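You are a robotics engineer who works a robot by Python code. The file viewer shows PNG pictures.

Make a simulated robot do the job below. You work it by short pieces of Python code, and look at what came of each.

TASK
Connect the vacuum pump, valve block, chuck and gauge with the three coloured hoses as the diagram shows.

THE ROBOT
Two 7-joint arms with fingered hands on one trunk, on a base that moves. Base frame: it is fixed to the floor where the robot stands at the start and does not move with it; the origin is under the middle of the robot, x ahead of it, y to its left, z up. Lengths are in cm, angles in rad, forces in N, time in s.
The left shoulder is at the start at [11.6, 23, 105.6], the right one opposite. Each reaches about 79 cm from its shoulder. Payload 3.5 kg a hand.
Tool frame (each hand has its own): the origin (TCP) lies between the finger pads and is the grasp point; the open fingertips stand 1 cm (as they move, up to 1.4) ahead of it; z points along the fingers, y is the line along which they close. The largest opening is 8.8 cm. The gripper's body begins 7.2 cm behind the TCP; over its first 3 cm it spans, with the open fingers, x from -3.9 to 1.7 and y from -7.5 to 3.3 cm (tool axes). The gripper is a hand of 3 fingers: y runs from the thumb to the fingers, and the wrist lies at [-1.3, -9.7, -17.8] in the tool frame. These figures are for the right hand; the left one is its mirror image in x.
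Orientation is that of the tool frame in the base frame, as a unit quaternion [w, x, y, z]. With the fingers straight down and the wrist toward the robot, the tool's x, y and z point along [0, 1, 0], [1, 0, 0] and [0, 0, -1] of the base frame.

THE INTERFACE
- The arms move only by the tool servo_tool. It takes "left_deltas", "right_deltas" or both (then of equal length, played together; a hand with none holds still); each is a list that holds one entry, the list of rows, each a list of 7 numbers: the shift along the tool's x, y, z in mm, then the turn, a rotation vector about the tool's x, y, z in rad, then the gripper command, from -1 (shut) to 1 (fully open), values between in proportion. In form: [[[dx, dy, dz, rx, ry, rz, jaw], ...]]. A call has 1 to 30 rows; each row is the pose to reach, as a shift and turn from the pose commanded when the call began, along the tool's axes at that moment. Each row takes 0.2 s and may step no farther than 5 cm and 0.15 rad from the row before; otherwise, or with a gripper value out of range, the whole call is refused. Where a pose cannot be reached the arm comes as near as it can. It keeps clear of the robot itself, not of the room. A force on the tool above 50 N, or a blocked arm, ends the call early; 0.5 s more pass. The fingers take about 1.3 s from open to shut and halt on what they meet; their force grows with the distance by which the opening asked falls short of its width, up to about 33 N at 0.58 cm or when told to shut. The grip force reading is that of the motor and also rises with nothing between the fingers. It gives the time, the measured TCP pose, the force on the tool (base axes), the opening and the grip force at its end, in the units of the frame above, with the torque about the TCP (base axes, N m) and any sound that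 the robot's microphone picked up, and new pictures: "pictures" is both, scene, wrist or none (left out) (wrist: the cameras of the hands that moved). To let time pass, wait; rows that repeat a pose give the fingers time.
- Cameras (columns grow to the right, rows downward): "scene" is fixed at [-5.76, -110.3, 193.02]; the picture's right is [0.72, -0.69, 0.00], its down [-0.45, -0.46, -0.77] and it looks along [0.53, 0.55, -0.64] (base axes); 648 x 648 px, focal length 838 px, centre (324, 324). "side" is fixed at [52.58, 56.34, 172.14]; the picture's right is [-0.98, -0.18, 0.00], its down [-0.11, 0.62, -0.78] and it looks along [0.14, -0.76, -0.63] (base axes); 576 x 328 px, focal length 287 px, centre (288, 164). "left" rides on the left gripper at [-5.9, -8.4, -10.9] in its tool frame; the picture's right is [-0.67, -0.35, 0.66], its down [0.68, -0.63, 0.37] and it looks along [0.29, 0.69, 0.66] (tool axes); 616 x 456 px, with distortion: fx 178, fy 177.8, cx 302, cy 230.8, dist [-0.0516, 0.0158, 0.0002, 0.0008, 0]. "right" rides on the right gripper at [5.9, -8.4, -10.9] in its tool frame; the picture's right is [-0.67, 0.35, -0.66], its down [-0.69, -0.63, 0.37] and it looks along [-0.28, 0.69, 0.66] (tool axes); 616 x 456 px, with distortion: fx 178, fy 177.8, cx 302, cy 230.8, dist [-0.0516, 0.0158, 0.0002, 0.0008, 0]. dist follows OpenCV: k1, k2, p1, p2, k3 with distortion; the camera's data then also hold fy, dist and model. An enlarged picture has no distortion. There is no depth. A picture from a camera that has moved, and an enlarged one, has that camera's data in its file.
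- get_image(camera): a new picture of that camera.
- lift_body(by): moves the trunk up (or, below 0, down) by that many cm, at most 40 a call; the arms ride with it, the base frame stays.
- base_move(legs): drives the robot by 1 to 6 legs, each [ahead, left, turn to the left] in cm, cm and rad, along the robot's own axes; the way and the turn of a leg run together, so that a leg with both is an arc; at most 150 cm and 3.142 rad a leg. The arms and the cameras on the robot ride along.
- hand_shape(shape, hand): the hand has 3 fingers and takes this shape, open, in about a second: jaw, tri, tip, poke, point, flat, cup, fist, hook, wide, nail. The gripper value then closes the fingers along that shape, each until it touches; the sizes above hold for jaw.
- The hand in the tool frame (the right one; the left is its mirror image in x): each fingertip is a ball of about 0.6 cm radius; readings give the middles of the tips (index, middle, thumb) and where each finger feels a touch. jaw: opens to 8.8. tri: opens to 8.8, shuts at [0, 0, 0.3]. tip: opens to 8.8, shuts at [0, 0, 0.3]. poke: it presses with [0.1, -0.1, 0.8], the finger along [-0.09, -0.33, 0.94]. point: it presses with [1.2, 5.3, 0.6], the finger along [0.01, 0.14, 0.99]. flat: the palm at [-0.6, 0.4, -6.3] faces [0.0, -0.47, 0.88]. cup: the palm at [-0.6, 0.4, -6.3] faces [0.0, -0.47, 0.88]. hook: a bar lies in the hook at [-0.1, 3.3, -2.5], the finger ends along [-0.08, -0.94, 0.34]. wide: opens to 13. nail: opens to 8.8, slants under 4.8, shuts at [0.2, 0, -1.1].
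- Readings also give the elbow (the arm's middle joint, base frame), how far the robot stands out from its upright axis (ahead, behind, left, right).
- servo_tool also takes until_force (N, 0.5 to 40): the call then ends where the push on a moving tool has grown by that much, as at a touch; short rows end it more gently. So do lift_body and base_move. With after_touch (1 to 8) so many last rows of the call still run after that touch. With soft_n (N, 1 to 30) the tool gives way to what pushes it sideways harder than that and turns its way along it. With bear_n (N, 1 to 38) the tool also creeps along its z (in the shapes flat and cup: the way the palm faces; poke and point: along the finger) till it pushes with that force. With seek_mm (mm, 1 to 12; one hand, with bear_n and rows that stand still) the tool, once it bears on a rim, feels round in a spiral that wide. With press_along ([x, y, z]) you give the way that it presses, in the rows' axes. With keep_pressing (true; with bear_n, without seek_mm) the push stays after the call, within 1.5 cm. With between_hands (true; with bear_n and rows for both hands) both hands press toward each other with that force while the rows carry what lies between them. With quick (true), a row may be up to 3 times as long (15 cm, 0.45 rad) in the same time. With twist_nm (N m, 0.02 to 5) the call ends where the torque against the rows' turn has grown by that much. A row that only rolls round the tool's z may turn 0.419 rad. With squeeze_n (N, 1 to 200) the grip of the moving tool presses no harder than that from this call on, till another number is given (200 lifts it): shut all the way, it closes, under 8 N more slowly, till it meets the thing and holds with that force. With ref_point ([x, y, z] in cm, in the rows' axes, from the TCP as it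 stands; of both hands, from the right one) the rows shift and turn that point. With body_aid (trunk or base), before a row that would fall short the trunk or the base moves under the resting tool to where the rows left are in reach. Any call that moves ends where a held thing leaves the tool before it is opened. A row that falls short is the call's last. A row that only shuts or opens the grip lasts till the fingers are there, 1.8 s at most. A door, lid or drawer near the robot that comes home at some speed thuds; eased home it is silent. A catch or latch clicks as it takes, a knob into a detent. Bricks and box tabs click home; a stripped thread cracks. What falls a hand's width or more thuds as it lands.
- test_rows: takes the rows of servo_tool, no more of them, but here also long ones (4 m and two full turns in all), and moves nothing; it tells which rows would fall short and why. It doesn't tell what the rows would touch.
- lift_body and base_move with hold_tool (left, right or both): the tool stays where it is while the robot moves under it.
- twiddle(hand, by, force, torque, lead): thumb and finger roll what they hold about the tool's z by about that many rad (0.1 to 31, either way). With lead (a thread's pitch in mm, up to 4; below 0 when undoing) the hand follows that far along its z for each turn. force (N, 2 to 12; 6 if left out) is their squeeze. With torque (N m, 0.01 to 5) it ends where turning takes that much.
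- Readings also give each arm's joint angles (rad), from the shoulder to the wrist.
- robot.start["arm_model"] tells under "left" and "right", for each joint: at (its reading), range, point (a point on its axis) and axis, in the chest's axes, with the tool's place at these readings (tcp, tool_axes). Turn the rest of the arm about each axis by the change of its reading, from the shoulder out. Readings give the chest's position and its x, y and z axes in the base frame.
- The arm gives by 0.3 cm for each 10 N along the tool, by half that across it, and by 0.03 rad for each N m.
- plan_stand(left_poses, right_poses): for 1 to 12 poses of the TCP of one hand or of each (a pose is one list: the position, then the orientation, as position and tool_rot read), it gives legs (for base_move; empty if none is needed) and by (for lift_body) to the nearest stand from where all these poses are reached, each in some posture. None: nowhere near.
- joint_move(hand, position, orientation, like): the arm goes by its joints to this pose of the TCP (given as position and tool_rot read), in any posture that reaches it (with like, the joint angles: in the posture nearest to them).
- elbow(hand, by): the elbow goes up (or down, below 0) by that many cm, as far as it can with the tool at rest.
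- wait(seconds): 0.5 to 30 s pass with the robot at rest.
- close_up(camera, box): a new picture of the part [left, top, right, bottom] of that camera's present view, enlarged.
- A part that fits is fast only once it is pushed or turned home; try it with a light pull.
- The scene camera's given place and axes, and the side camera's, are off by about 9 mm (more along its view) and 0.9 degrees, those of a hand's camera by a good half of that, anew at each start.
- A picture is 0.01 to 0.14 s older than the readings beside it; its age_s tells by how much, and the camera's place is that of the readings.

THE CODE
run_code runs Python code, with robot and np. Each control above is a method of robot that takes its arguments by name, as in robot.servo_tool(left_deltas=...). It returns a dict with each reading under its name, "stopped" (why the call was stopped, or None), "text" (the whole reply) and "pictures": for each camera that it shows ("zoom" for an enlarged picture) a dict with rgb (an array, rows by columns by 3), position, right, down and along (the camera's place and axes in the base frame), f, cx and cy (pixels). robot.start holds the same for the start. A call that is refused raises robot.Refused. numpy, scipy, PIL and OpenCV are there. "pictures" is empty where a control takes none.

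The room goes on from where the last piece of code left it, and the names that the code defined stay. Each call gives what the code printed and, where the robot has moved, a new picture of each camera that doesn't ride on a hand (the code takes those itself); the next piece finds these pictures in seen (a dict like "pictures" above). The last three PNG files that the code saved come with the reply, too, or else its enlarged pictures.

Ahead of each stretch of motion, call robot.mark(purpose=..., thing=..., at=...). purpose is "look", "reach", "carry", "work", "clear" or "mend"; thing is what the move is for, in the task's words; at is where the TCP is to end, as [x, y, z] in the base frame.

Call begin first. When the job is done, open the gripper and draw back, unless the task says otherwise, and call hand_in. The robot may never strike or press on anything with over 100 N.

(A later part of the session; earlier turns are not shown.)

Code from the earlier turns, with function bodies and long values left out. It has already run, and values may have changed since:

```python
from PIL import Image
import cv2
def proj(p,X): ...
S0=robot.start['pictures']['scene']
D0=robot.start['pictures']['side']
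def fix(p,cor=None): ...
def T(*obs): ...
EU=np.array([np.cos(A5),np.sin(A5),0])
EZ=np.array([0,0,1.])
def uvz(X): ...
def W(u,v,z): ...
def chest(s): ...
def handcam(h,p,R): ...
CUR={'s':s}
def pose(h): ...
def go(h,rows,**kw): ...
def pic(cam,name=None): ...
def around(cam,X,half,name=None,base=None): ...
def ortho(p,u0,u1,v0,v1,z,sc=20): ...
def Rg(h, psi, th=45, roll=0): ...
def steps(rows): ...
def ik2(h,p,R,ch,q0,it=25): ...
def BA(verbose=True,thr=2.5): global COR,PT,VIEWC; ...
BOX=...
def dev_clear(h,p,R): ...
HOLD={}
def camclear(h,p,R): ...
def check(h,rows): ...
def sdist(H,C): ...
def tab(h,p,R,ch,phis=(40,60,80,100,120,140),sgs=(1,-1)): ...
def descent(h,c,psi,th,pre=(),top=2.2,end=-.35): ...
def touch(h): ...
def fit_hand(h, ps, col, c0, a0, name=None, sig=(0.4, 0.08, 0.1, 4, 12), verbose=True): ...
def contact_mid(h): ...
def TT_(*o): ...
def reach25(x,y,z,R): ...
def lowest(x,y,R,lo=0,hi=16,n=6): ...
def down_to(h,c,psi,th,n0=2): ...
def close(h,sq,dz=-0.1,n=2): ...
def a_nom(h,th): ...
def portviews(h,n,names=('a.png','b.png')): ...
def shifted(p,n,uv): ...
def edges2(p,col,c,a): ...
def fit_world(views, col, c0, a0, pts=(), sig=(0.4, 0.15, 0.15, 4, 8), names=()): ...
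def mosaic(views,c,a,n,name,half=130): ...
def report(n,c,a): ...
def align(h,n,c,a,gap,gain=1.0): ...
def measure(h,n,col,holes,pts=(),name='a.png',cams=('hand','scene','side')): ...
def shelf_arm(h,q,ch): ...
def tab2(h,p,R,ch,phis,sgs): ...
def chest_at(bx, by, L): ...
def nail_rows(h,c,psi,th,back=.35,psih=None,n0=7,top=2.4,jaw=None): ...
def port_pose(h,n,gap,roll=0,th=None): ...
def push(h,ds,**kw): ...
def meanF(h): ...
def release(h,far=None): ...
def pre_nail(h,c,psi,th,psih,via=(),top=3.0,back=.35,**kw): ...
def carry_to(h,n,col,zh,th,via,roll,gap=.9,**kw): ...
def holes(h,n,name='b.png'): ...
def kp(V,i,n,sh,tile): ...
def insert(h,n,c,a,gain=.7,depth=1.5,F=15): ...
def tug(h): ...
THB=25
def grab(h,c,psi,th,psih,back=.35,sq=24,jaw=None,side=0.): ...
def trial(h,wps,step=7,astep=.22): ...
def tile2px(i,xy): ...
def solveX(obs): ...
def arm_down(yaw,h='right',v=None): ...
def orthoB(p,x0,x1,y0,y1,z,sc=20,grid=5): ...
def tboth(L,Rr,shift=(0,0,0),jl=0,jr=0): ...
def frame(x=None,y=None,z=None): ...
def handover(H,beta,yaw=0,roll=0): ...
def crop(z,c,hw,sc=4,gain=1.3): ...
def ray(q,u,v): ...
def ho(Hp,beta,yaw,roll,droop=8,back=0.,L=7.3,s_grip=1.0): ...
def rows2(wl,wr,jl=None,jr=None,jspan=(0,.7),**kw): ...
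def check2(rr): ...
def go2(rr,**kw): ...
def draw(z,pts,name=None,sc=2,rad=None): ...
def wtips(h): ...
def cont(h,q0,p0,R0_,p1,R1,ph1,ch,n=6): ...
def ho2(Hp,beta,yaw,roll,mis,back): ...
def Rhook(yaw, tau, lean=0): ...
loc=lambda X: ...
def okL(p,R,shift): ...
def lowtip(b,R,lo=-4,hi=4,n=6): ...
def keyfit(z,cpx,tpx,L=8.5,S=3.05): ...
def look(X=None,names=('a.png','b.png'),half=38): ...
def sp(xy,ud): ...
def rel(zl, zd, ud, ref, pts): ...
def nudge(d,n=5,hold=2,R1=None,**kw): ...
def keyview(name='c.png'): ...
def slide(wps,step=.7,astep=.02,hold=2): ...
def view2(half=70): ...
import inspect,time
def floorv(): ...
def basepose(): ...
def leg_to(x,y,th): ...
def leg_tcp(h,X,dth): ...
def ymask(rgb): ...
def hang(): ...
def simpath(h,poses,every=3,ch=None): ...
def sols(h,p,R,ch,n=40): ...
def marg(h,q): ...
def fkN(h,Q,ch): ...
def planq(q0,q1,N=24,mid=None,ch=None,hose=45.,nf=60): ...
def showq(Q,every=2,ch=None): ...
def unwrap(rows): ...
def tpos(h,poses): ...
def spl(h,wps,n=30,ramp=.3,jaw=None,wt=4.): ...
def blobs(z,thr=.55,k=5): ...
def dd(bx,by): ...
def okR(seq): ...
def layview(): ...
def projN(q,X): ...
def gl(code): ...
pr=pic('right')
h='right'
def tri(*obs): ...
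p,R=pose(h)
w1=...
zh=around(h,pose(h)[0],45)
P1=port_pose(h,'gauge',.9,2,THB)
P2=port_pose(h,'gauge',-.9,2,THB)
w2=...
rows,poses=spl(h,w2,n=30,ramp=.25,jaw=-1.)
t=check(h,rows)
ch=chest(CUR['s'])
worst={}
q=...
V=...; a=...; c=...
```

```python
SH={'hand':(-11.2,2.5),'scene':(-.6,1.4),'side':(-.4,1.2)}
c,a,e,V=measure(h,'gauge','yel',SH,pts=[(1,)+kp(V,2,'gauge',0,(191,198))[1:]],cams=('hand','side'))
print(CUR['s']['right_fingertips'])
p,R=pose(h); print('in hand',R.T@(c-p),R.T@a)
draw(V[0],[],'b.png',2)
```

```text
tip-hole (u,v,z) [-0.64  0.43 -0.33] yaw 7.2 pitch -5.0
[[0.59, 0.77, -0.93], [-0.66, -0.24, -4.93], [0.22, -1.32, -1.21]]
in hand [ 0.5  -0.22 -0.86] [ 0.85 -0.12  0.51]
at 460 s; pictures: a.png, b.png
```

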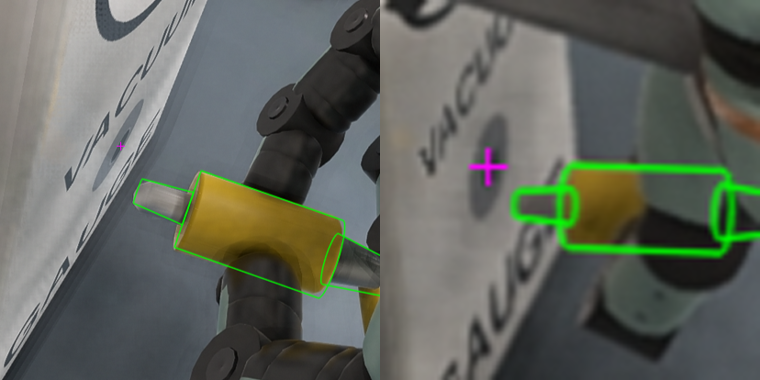

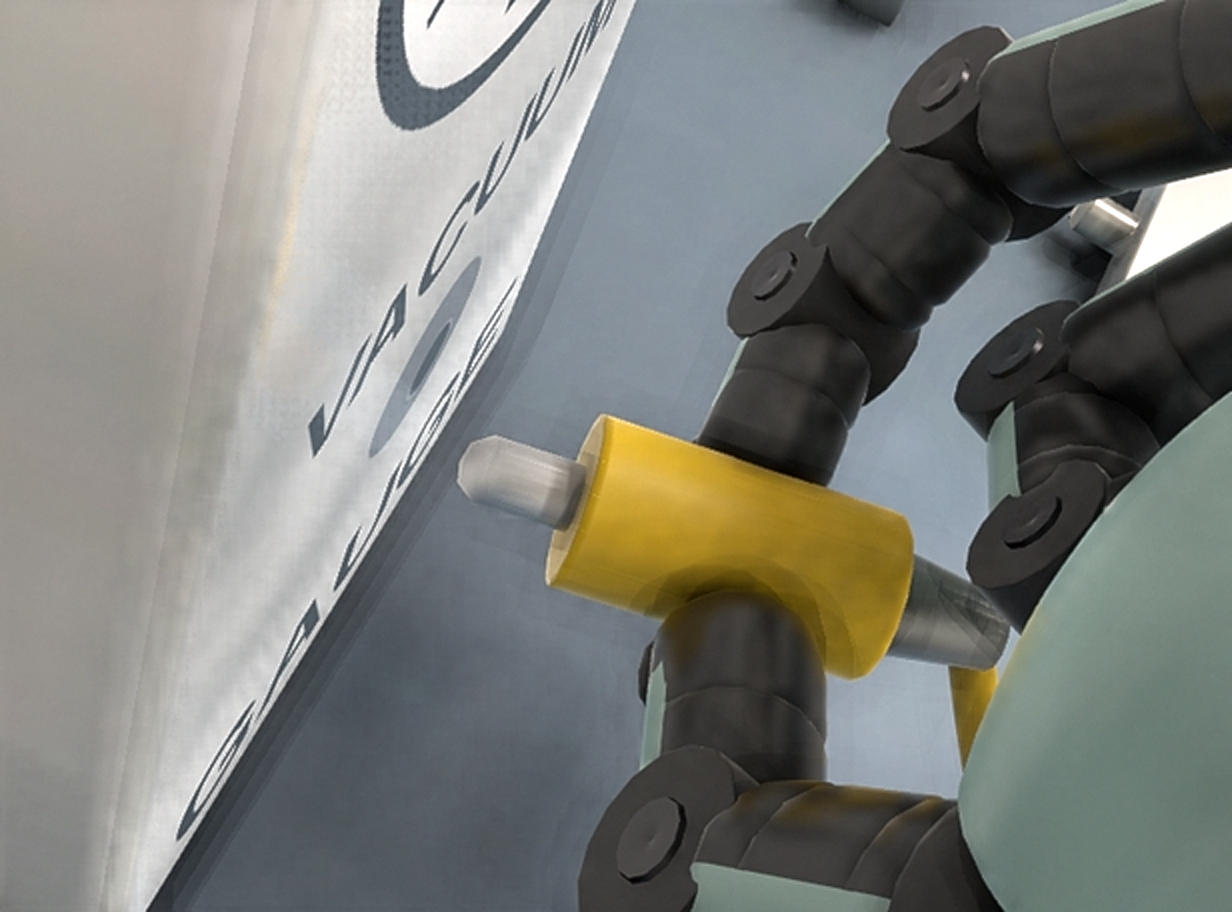

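```python
p1,R1=align(h,'gauge',c,a,.12,.65); print(camclear(h,p1+EU*1.1,R1),dev_clear(h,p1+EU*1.1,R1),tpos(h,[(p1,R1),(p1+EU*1.6,R1)]))
s=insert(h,'gauge',c,a,gain=.65,depth=1.55)
p,R=pose(h); b=dict(handcam(h,p,R),rgb=pr['rgb']); draw(around(h,PT['gauge']-EU*1.8,45,None,b),[],'a.png',2); print(s['right_fingertips'])
```

```text
{'gauge': 2.3, 'chuck': 4.4} {'gauge': (0.1, 0), 'plate': (3.3, 0), 'table': (2.5, 1)} every row is in reach
t 462.9 stopped stopped in row 12 (right hand): the force on the tool changed by as much as was asked; the commanded pose now lies on the row's line, as far along as the tool got
right [81.88, -30.81, 88.41] uvz [ 84.25 -23.56  88.41] F [-7.7, 0.2, -0.3] T [-0.02, -0.15, 0.07] open 0.6 grip 24.5 q [1.56, 0.949, -1.873, 1.494, -2.625, 1.637, -0.627] el [55.07, -35.17, 119.69]
    left_touch: [[-0.08, 0.16, 0.25], -, [-0.09, -0.31, 0.31]]
    right_touch: [[0.31, 0.58, -1.09], -, [0.13, -0.92, -1.05]]
    right joints allow a turn about the tool's z of: [4.363, -0.698]
    stopped in row 12 (right hand): the force on the tool changed by as much as was asked; the commanded pose now lies on the row's line, as far along as the tool got
advance [ 0.59  0.09 -0.11] F [-7.69 -0.47 -0.3 ]
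[[0.34, 0.73, -0.98], [-0.66, -0.24, -4.93], [0.05, -1.21, -1.16]]
at 463 s; pictures: scene, side, a.png
```

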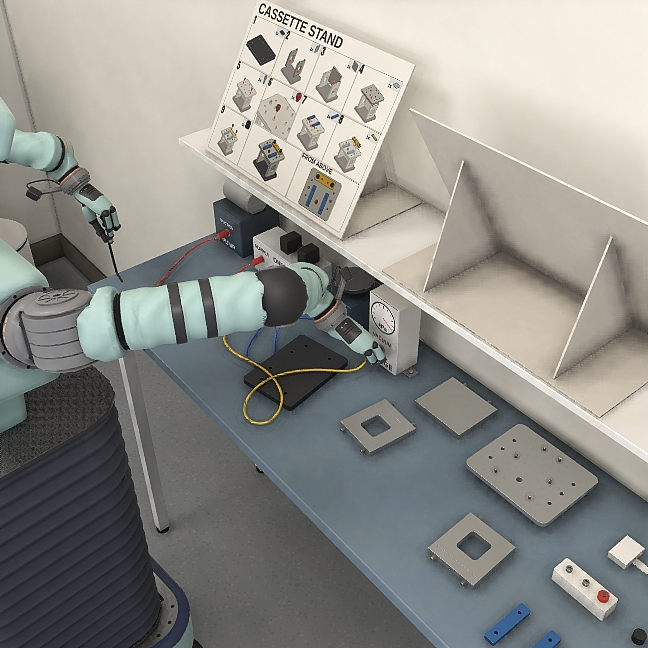

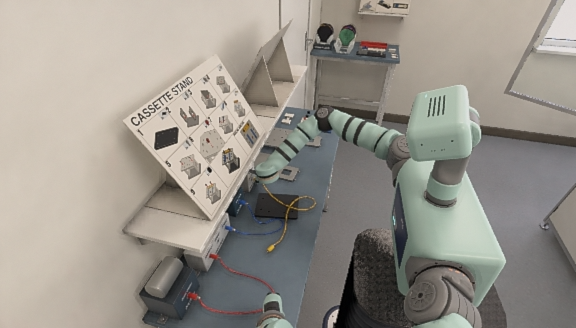

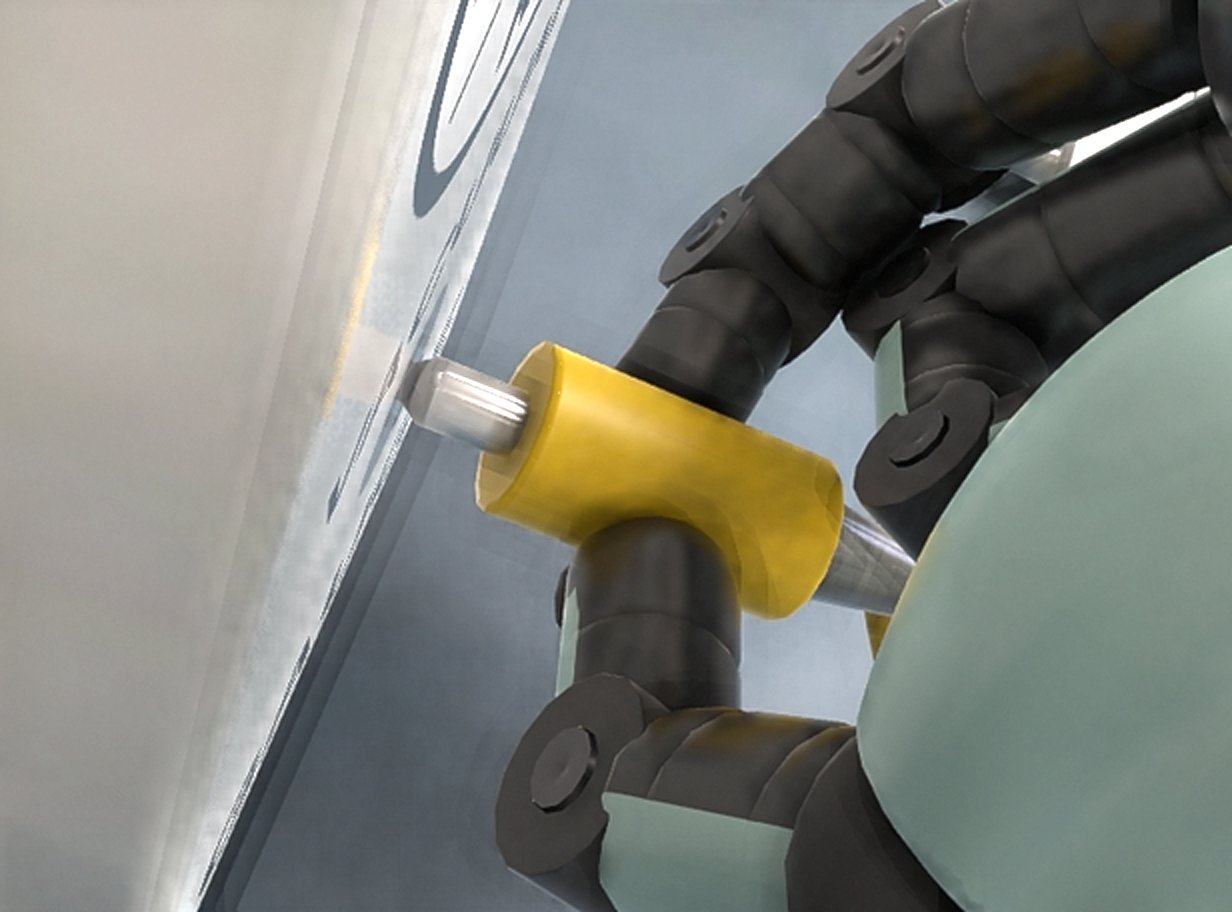

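```python
zs=around('scene',PT['gauge']-EU*1.8,54,None,dict(S0)); zd=around('side',PT['gauge']-EU*1.8,27,None,dict(D0)); zl=around('left',PT['gauge']-EU*1.,30)
T_=[]
for z_,hw in((zs,60),(zd,30),(zl,40)):
    u=proj(fix(z_),PT['gauge']); im=cv2.resize(crop(z_,u,hw,4,1.4),(600,600),interpolation=cv2.INTER_CUBIC); cv2.drawMarker(im,(300,300),(255,0,255),cv2.MARKER_CROSS,11,1); T_.append(im)
Image.fromarray(np.hstack(T_)).save('a.png')
```

```text
at 463 s; pictures: a.png
```

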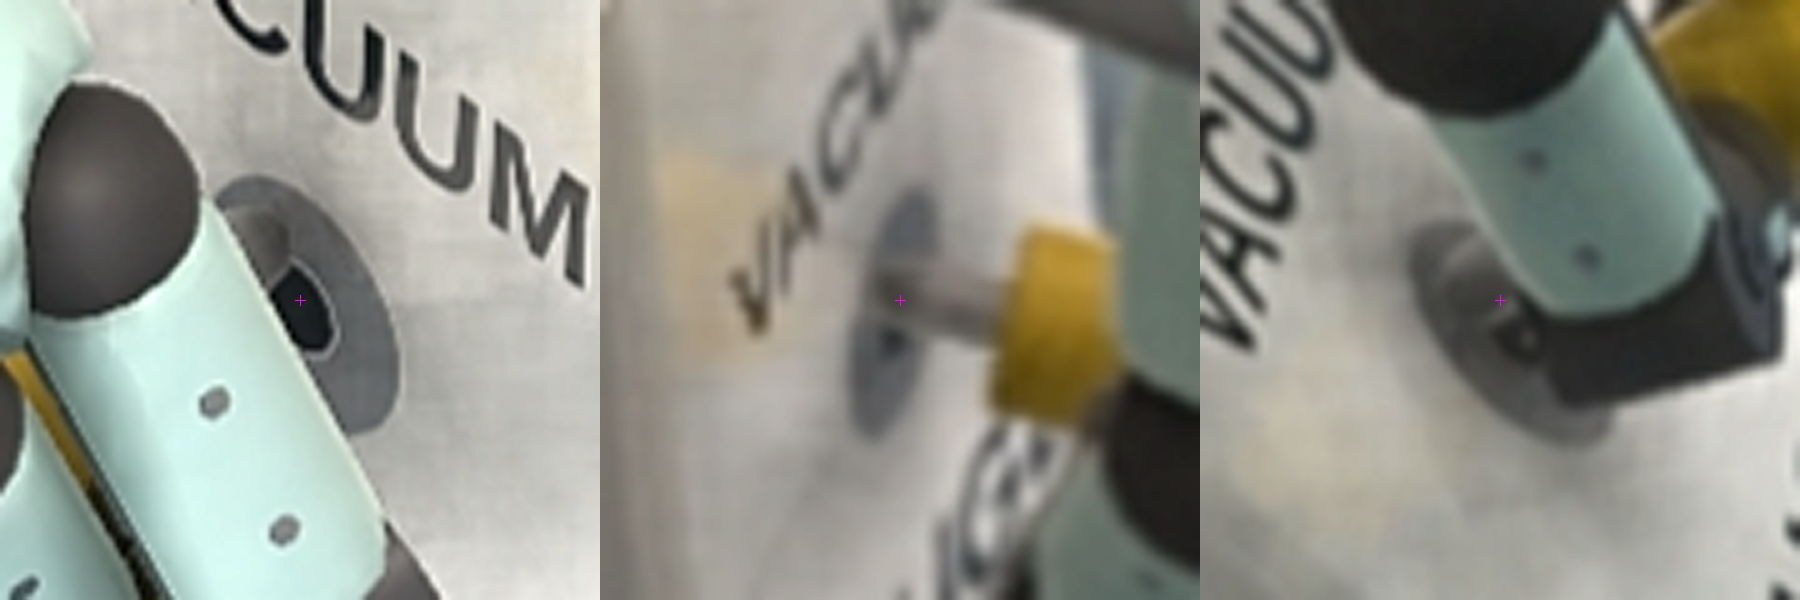

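```python
us=proj(fix(zs),PT['gauge']); ud=proj(fix(zd),PT['gauge']); ul=proj(fix(zl),PT['gauge'])
ps_=us+(np.array([257,245])-np.array([297,307]))/5; pd_=ud+(np.array([305,291])-np.array([294,312]))/10
X,e=T((zs,*ps_),(zd,*pd_)); print(uvz(X-PT['gauge']),e)
for z_,px in((zs,ps_),(zd,pd_)):
    o,d=ray(fix(z_),*px); print(uvz(d))
    for uu in(-.15,-.25): t_=((PT['gauge']-o)@EU+uu)/(d@EU); print(uu,uvz(o+d*t_-PT['gauge']))
print(meanF(h))
```

```text
[-0.18  0.22  0.45] [0.02, 0.02]
[ 0.52  0.55 -0.65]
-0.15 [-0.15  0.23  0.44]
-0.25 [-0.25  0.13  0.57]
[ 0.31 -0.68 -0.67]
-0.15 [-0.15  0.11  0.33]
-0.25 [-0.25  0.33  0.55]
[-7.69 -0.47 -0.3 ]
at 463 s; pictures: none, as the robot has not moved
```

```python
robot.mark(purpose='work',thing='yellow hose plug into the gauge port',at=[float(x) for x in pose(h)[0]+W(.8,-.22,-.45)])
s=push(h,[(-.3,0,0),(-.58,-.04,-.08),(-.6,-.17,-.35),(-.56,-.22,-.45),(-.56,-.22,-.45)])
def tiles(n):
    zs=around('scene',PT[n]-EU*1.8,54,None,dict(S0)); zd=around('side',PT[n]-EU*1.8,27,None,dict(D0)); p,R=pose(h); b=dict(handcam(h,p,R),rgb=pr['rgb']); zh=around(h,PT[n]-EU*1.8,45,None,b); T_=[]
    for z_,hw in((zs,60),(zd,30),(zh,75)):
        u=proj(fix(z_),PT[n]); im=cv2.resize(crop(z_,u,hw,4,1.4),(600,600),interpolation=cv2.INTER_CUBIC); cv2.drawMarker(im,(300,300),(255,0,255),cv2.MARKER_CROSS,11,1); T_.append(im)
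    Image.fromarray(np.hstack(T_)).save('a.png'); return zs,zd,zh
zs,zd,zh=tiles('gauge')
```

```text
t 464.0 stopped None
right [81.49, -31.0, 87.99] uvz [ 83.88 -23.78  87.99] F [-1.8, -0.1, -0.5] T [0.01, -0.01, -0.02] open 0.64 grip 10.4 q [1.555, 0.958, -1.876, 1.51, -2.634, 1.637, -0.614] el [55.06, -35.51, 119.57]
    left_touch: [[-0.02, 0.15, 0.36], -, [0.0, -0.32, 0.38]]
    right_touch: [[0.23, 0.51, -1.0], -, [0.52, -0.93, -1.06]]
    right joints allow a turn about the tool's z of: [4.363, -0.698]
moved [-0.37 -0.22 -0.42] [[0.3, 0.74, -1.02], [-0.64, -0.16, -4.97], [0.57, -1.34, -1.28]]
at 464 s; pictures: scene, side, a.png
```

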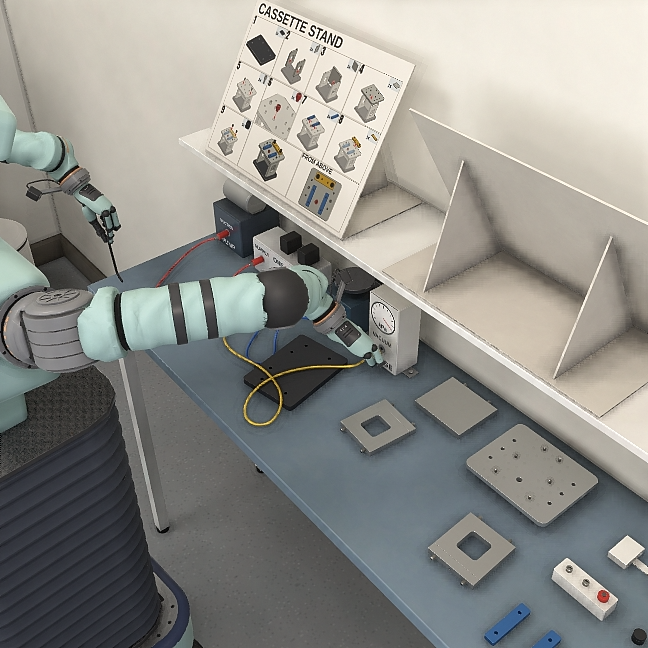

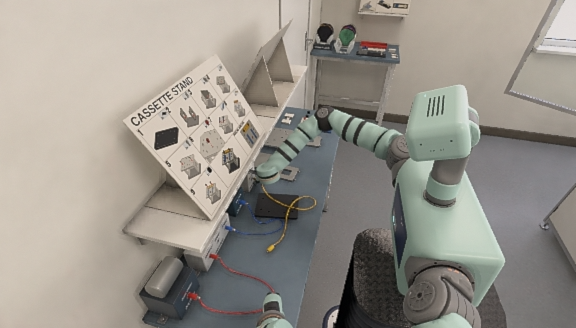

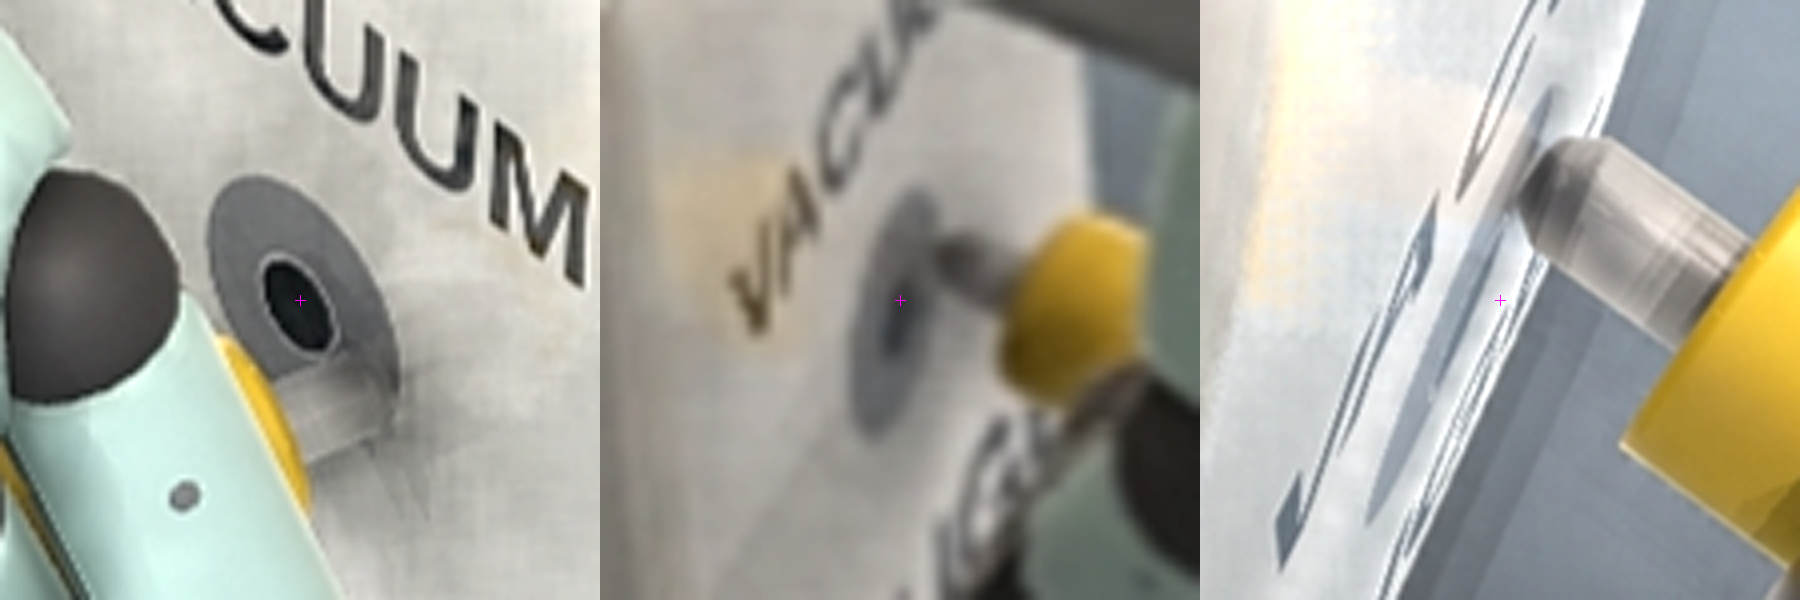

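```python
s=push(h,[(-.2,0,0),(-.4,.05,0),(-.4,.05,0),(-.4,.05,0),(-.4,.05,0)])
zs,zd,zh=tiles('gauge')
p,R=pose(h); draw(zh,[],'b.png',2)
```

```text
t 465.1 stopped None
right [81.17, -30.98, 87.95] uvz [ 83.56 -23.79  87.95] F [-0.5, 0.3, -0.8] T [0.02, 0.01, 0.03] open 0.61 grip 11.2 q [1.557, 0.967, -1.88, 1.532, -2.639, 1.644, -0.604] el [54.75, -35.64, 119.83]
    left_mean force: [-0.25, 0.09, -0.4]
    left_touch: [[-0.06, 0.16, 0.33], -, [-0.12, -0.32, 0.3]]
    right_mean force: [0.15, 0.2, -0.44]
    right_touch: [[0.4, 0.5, -0.99], -, [0.36, -0.96, -1.11]]
    right joints allow a turn about the tool's z of: [3.665, -0.698]
moved [-0.32 -0.01 -0.04] [[0.3, 0.74, -1.02], [-0.62, -0.2, -4.9], [0.38, -1.33, -1.23]]
at 466 s; pictures: scene, side, a.png, b.png
```

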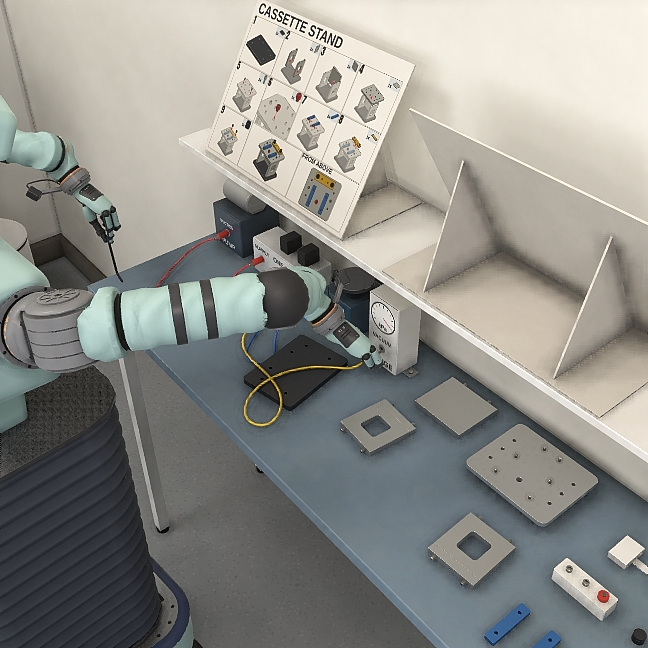

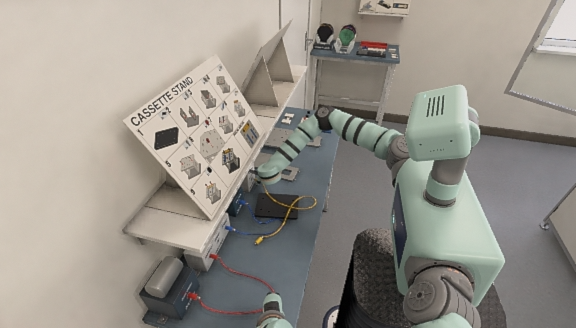

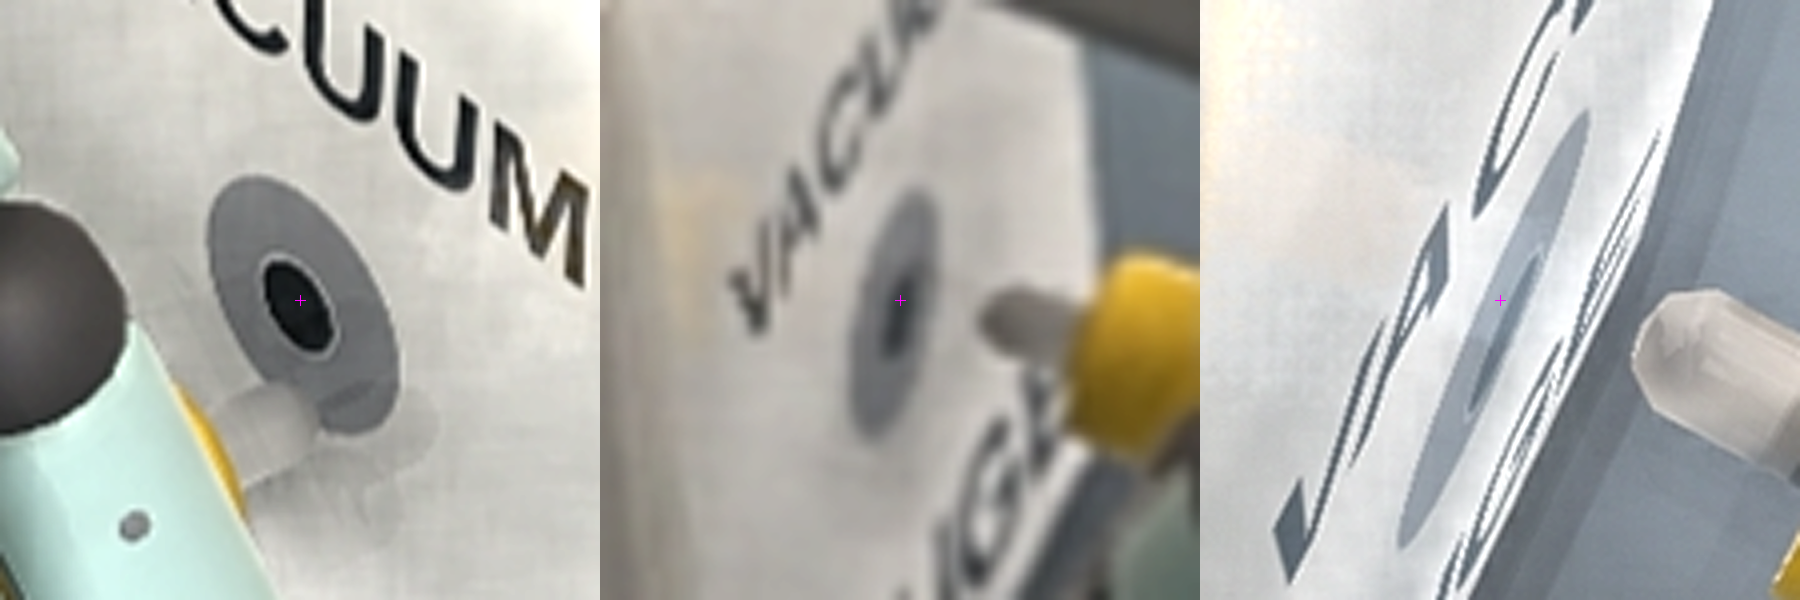

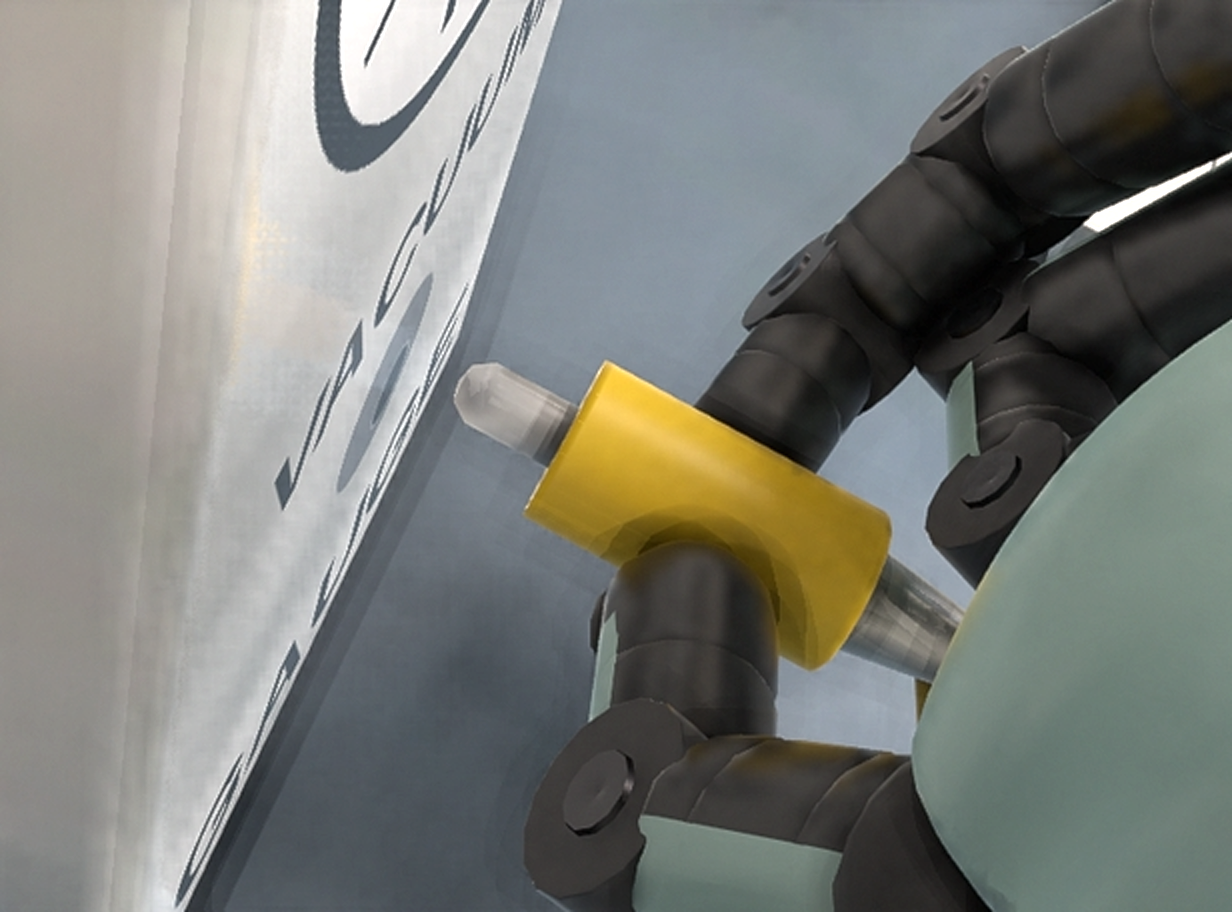

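```python
SH={'hand':(.75,8.5),'scene':(-.6,1.4),'side':(-.6,1.2)}
us=proj(fix(zs),PT['gauge']); ud=proj(fix(zd),PT['gauge']); uh=proj(fix(zh),PT['gauge'])
X,e=T((zs,*(us+(np.array([278,424])-[297,307])/5)),(zd,*(ud+(np.array([422,323])-[294,312])/10)),(zh,*(uh+(np.array([497,357])-[303,334])/4))); print(uvz(X-PT['gauge']),e)
HOLD[h]=(np.array([.4,-.22,-1.05]),a_nom(h,THB))
pts=[(1,1.97,*(us+(np.array([278,424])-300)/5)),(2,1.97,*(ud+(np.array([422,323])-300)/10))]
c,a,e,V=measure(h,'gauge','yel',SH,pts=pts)
p,R=pose(h); print('in hand',R.T@(c-p),R.T@a)
```

```text
[-0.69 -0.51 -0.33] [0.08, 0.07, 0.02]
tip-hole (u,v,z) [-0.5  -0.51 -0.27] yaw -4.8 pitch 3.9
in hand [ 0.31 -0.11 -1.06] [0.91 0.   0.41]
at 466 s; pictures: a.png
```

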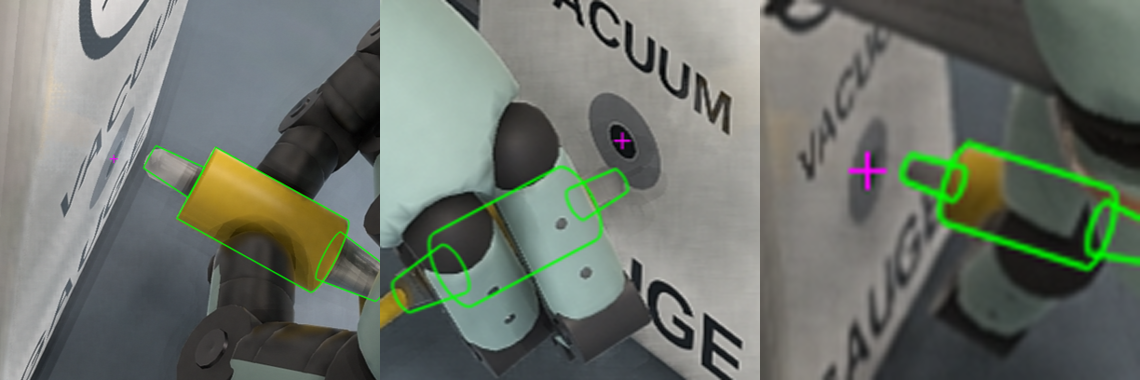

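```python
p1,R1=align(h,'gauge',c,a,.12,.8); print(camclear(h,p1+EU*1.1,R1),tpos(h,[(p1,R1),(p1+EU*1.6,R1)]))
s=insert(h,'gauge',c,a,gain=.8,depth=1.55); print(s['right_fingertips'])
zs,zd,zh=tiles('gauge'); draw(zh,[],'b.png',2)
```

```text
{'gauge': 2.5, 'chuck': 4.1} every row is in reach
t 469.3 stopped None
right [82.83, -30.77, 88.5] uvz [ 85.2  -23.43  88.5 ] F [-11.8, -2.7, -0.5] T [0.04, -0.1, -0.02] open 0.69 grip 23.6 q [1.56, 0.946, -1.859, 1.44, -2.569, 1.58, -0.735] el [55.15, -35.18, 119.52]
    left_mean force: [0.47, -0.07, 0.05]
    left_touch: [[-0.1, 0.16, 0.23], -, [-0.09, -0.35, 0.33]]
    right_mean force: [-10.45, -2.13, -0.34]
    right_touch: [[0.3, 0.47, -1.1], -, [-0.06, -0.75, -1.24]]
    right joints allow a turn about the tool's z of: [3.84, -0.698]
    heard: snap
advance [ 1.32 -0.02  0.17] F [-10.22  -3.03  -0.34]
[[0.3, 0.77, -1.14], [-0.62, -0.2, -4.9], [0.02, -1.13, -1.24]]
at 469 s; pictures: scene, side, a.png, b.png
```

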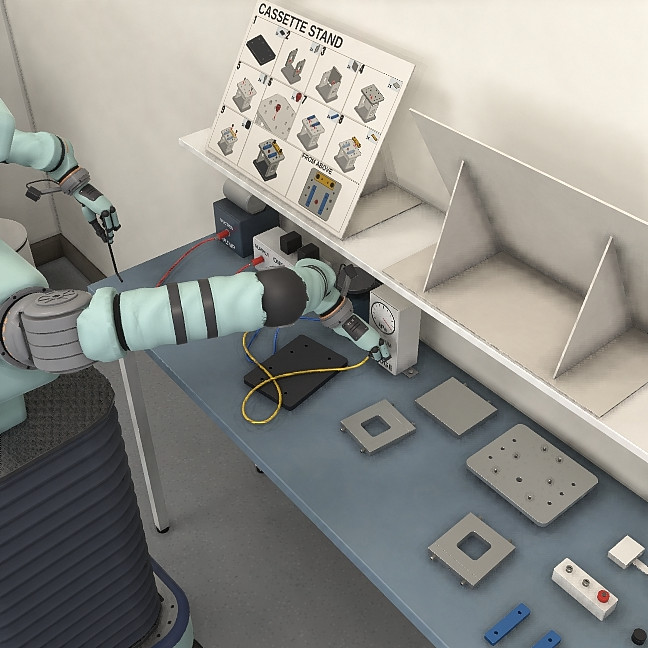

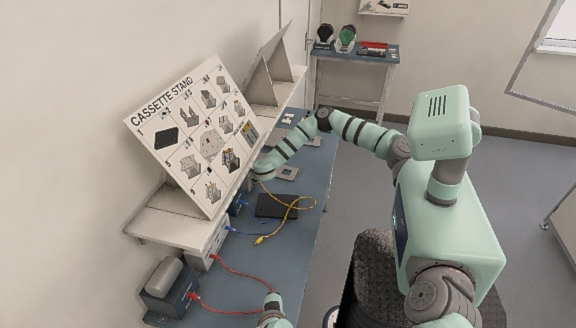

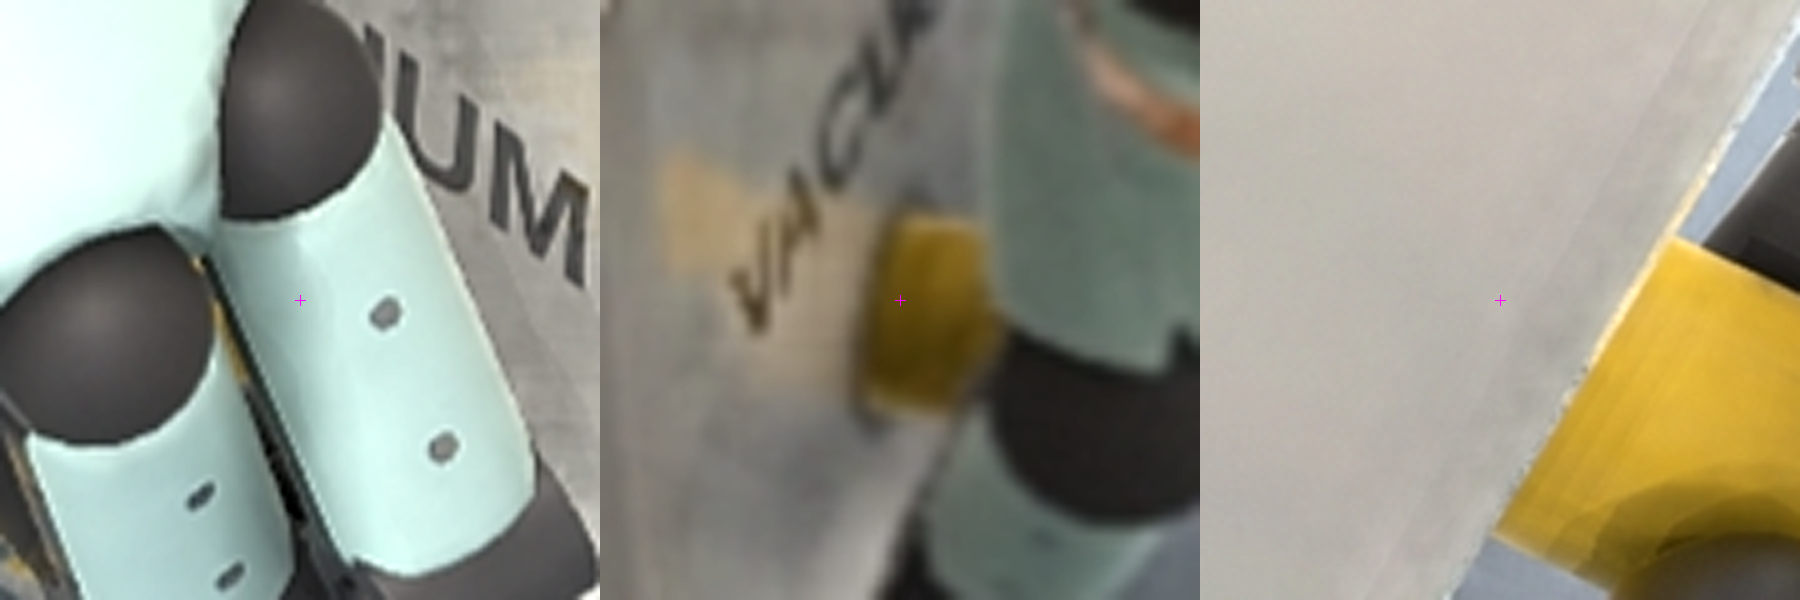

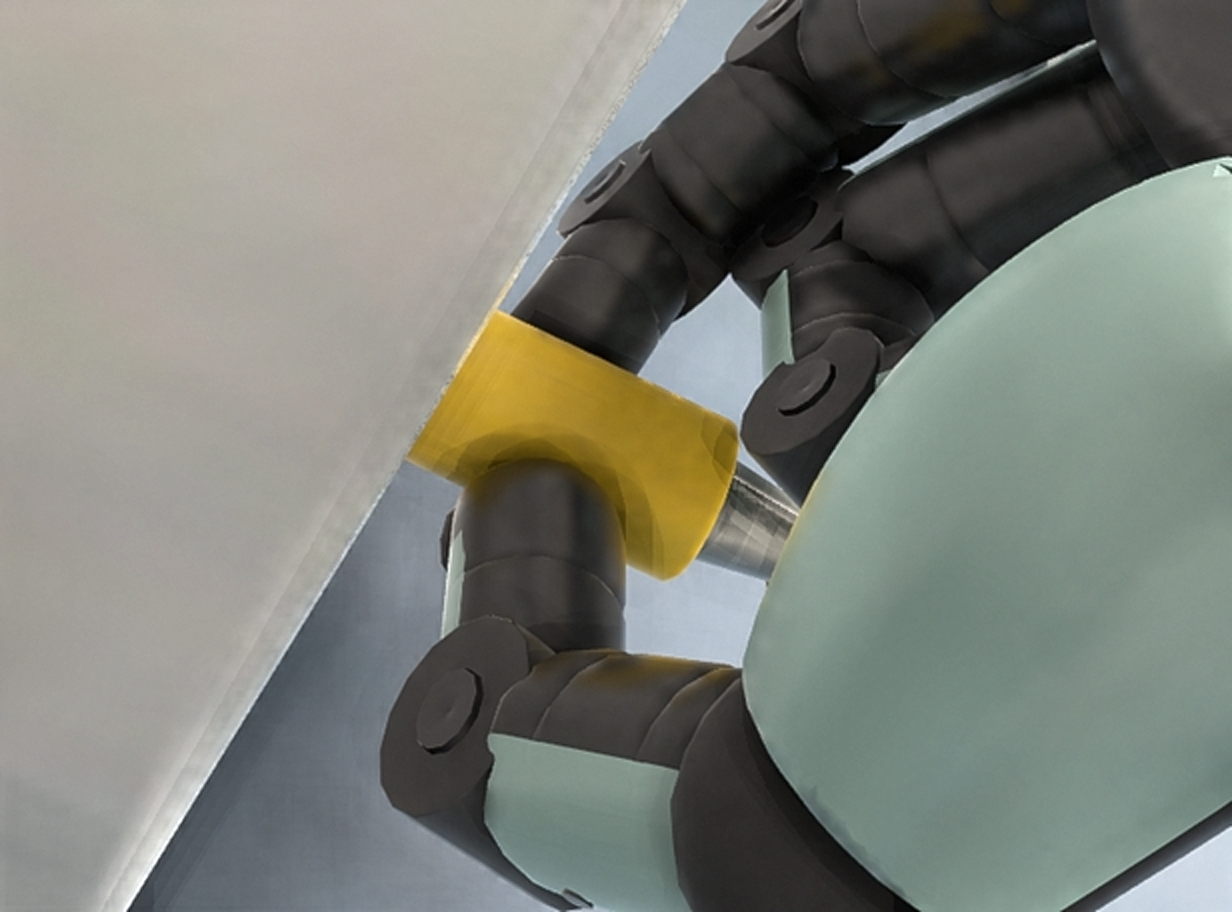

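```python
okt=tug(h); print(okt)
X=np.array([72,-3,85.7]); zd=around('side',X,28,None,dict(D0)); zl=around('left',X,40)
draw(zd,[],'a.png',2); draw(zl,[],'b.png',2)
Image.fromarray(np.hstack([ortho(zd,60,84,-10,14,85.7,sc=30),ortho(zl,60,84,-10,14,85.7,sc=30)])).save('c.png')
```

```text
t 470.4 stopped None
right [82.62, -30.71, 88.41] uvz [ 84.98 -23.39  88.41] F [2.5, -2.0, 0.0] T [0.02, 0.03, -0.04] open 0.65 grip 24.7 q [1.566, 0.958, -1.862, 1.471, -2.58, 1.588, -0.723] el [54.65, -35.41, 120.21]
    left_mean force: [-0.12, 0.49, -0.32]
    left_touch: [[-0.11, 0.17, 0.31], -, [-0.15, -0.32, 0.26]]
    right_mean force: [2.97, -3.35, -0.45]
    right_touch: [[0.3, 0.44, -0.94], -, [0.23, -0.87, -1.24]]
    right joints allow a turn about the tool's z of: [3.84, -0.698]
moved [-0.21  0.04 -0.09] [[0.3, 0.77, -1.14], [-0.62, -0.2, -4.9], [0.23, -1.19, -1.21]]
pull [ 3.25 -3.08 -0.45]
True
at 470 s; pictures: scene, side, a.png, b.png, c.png
```

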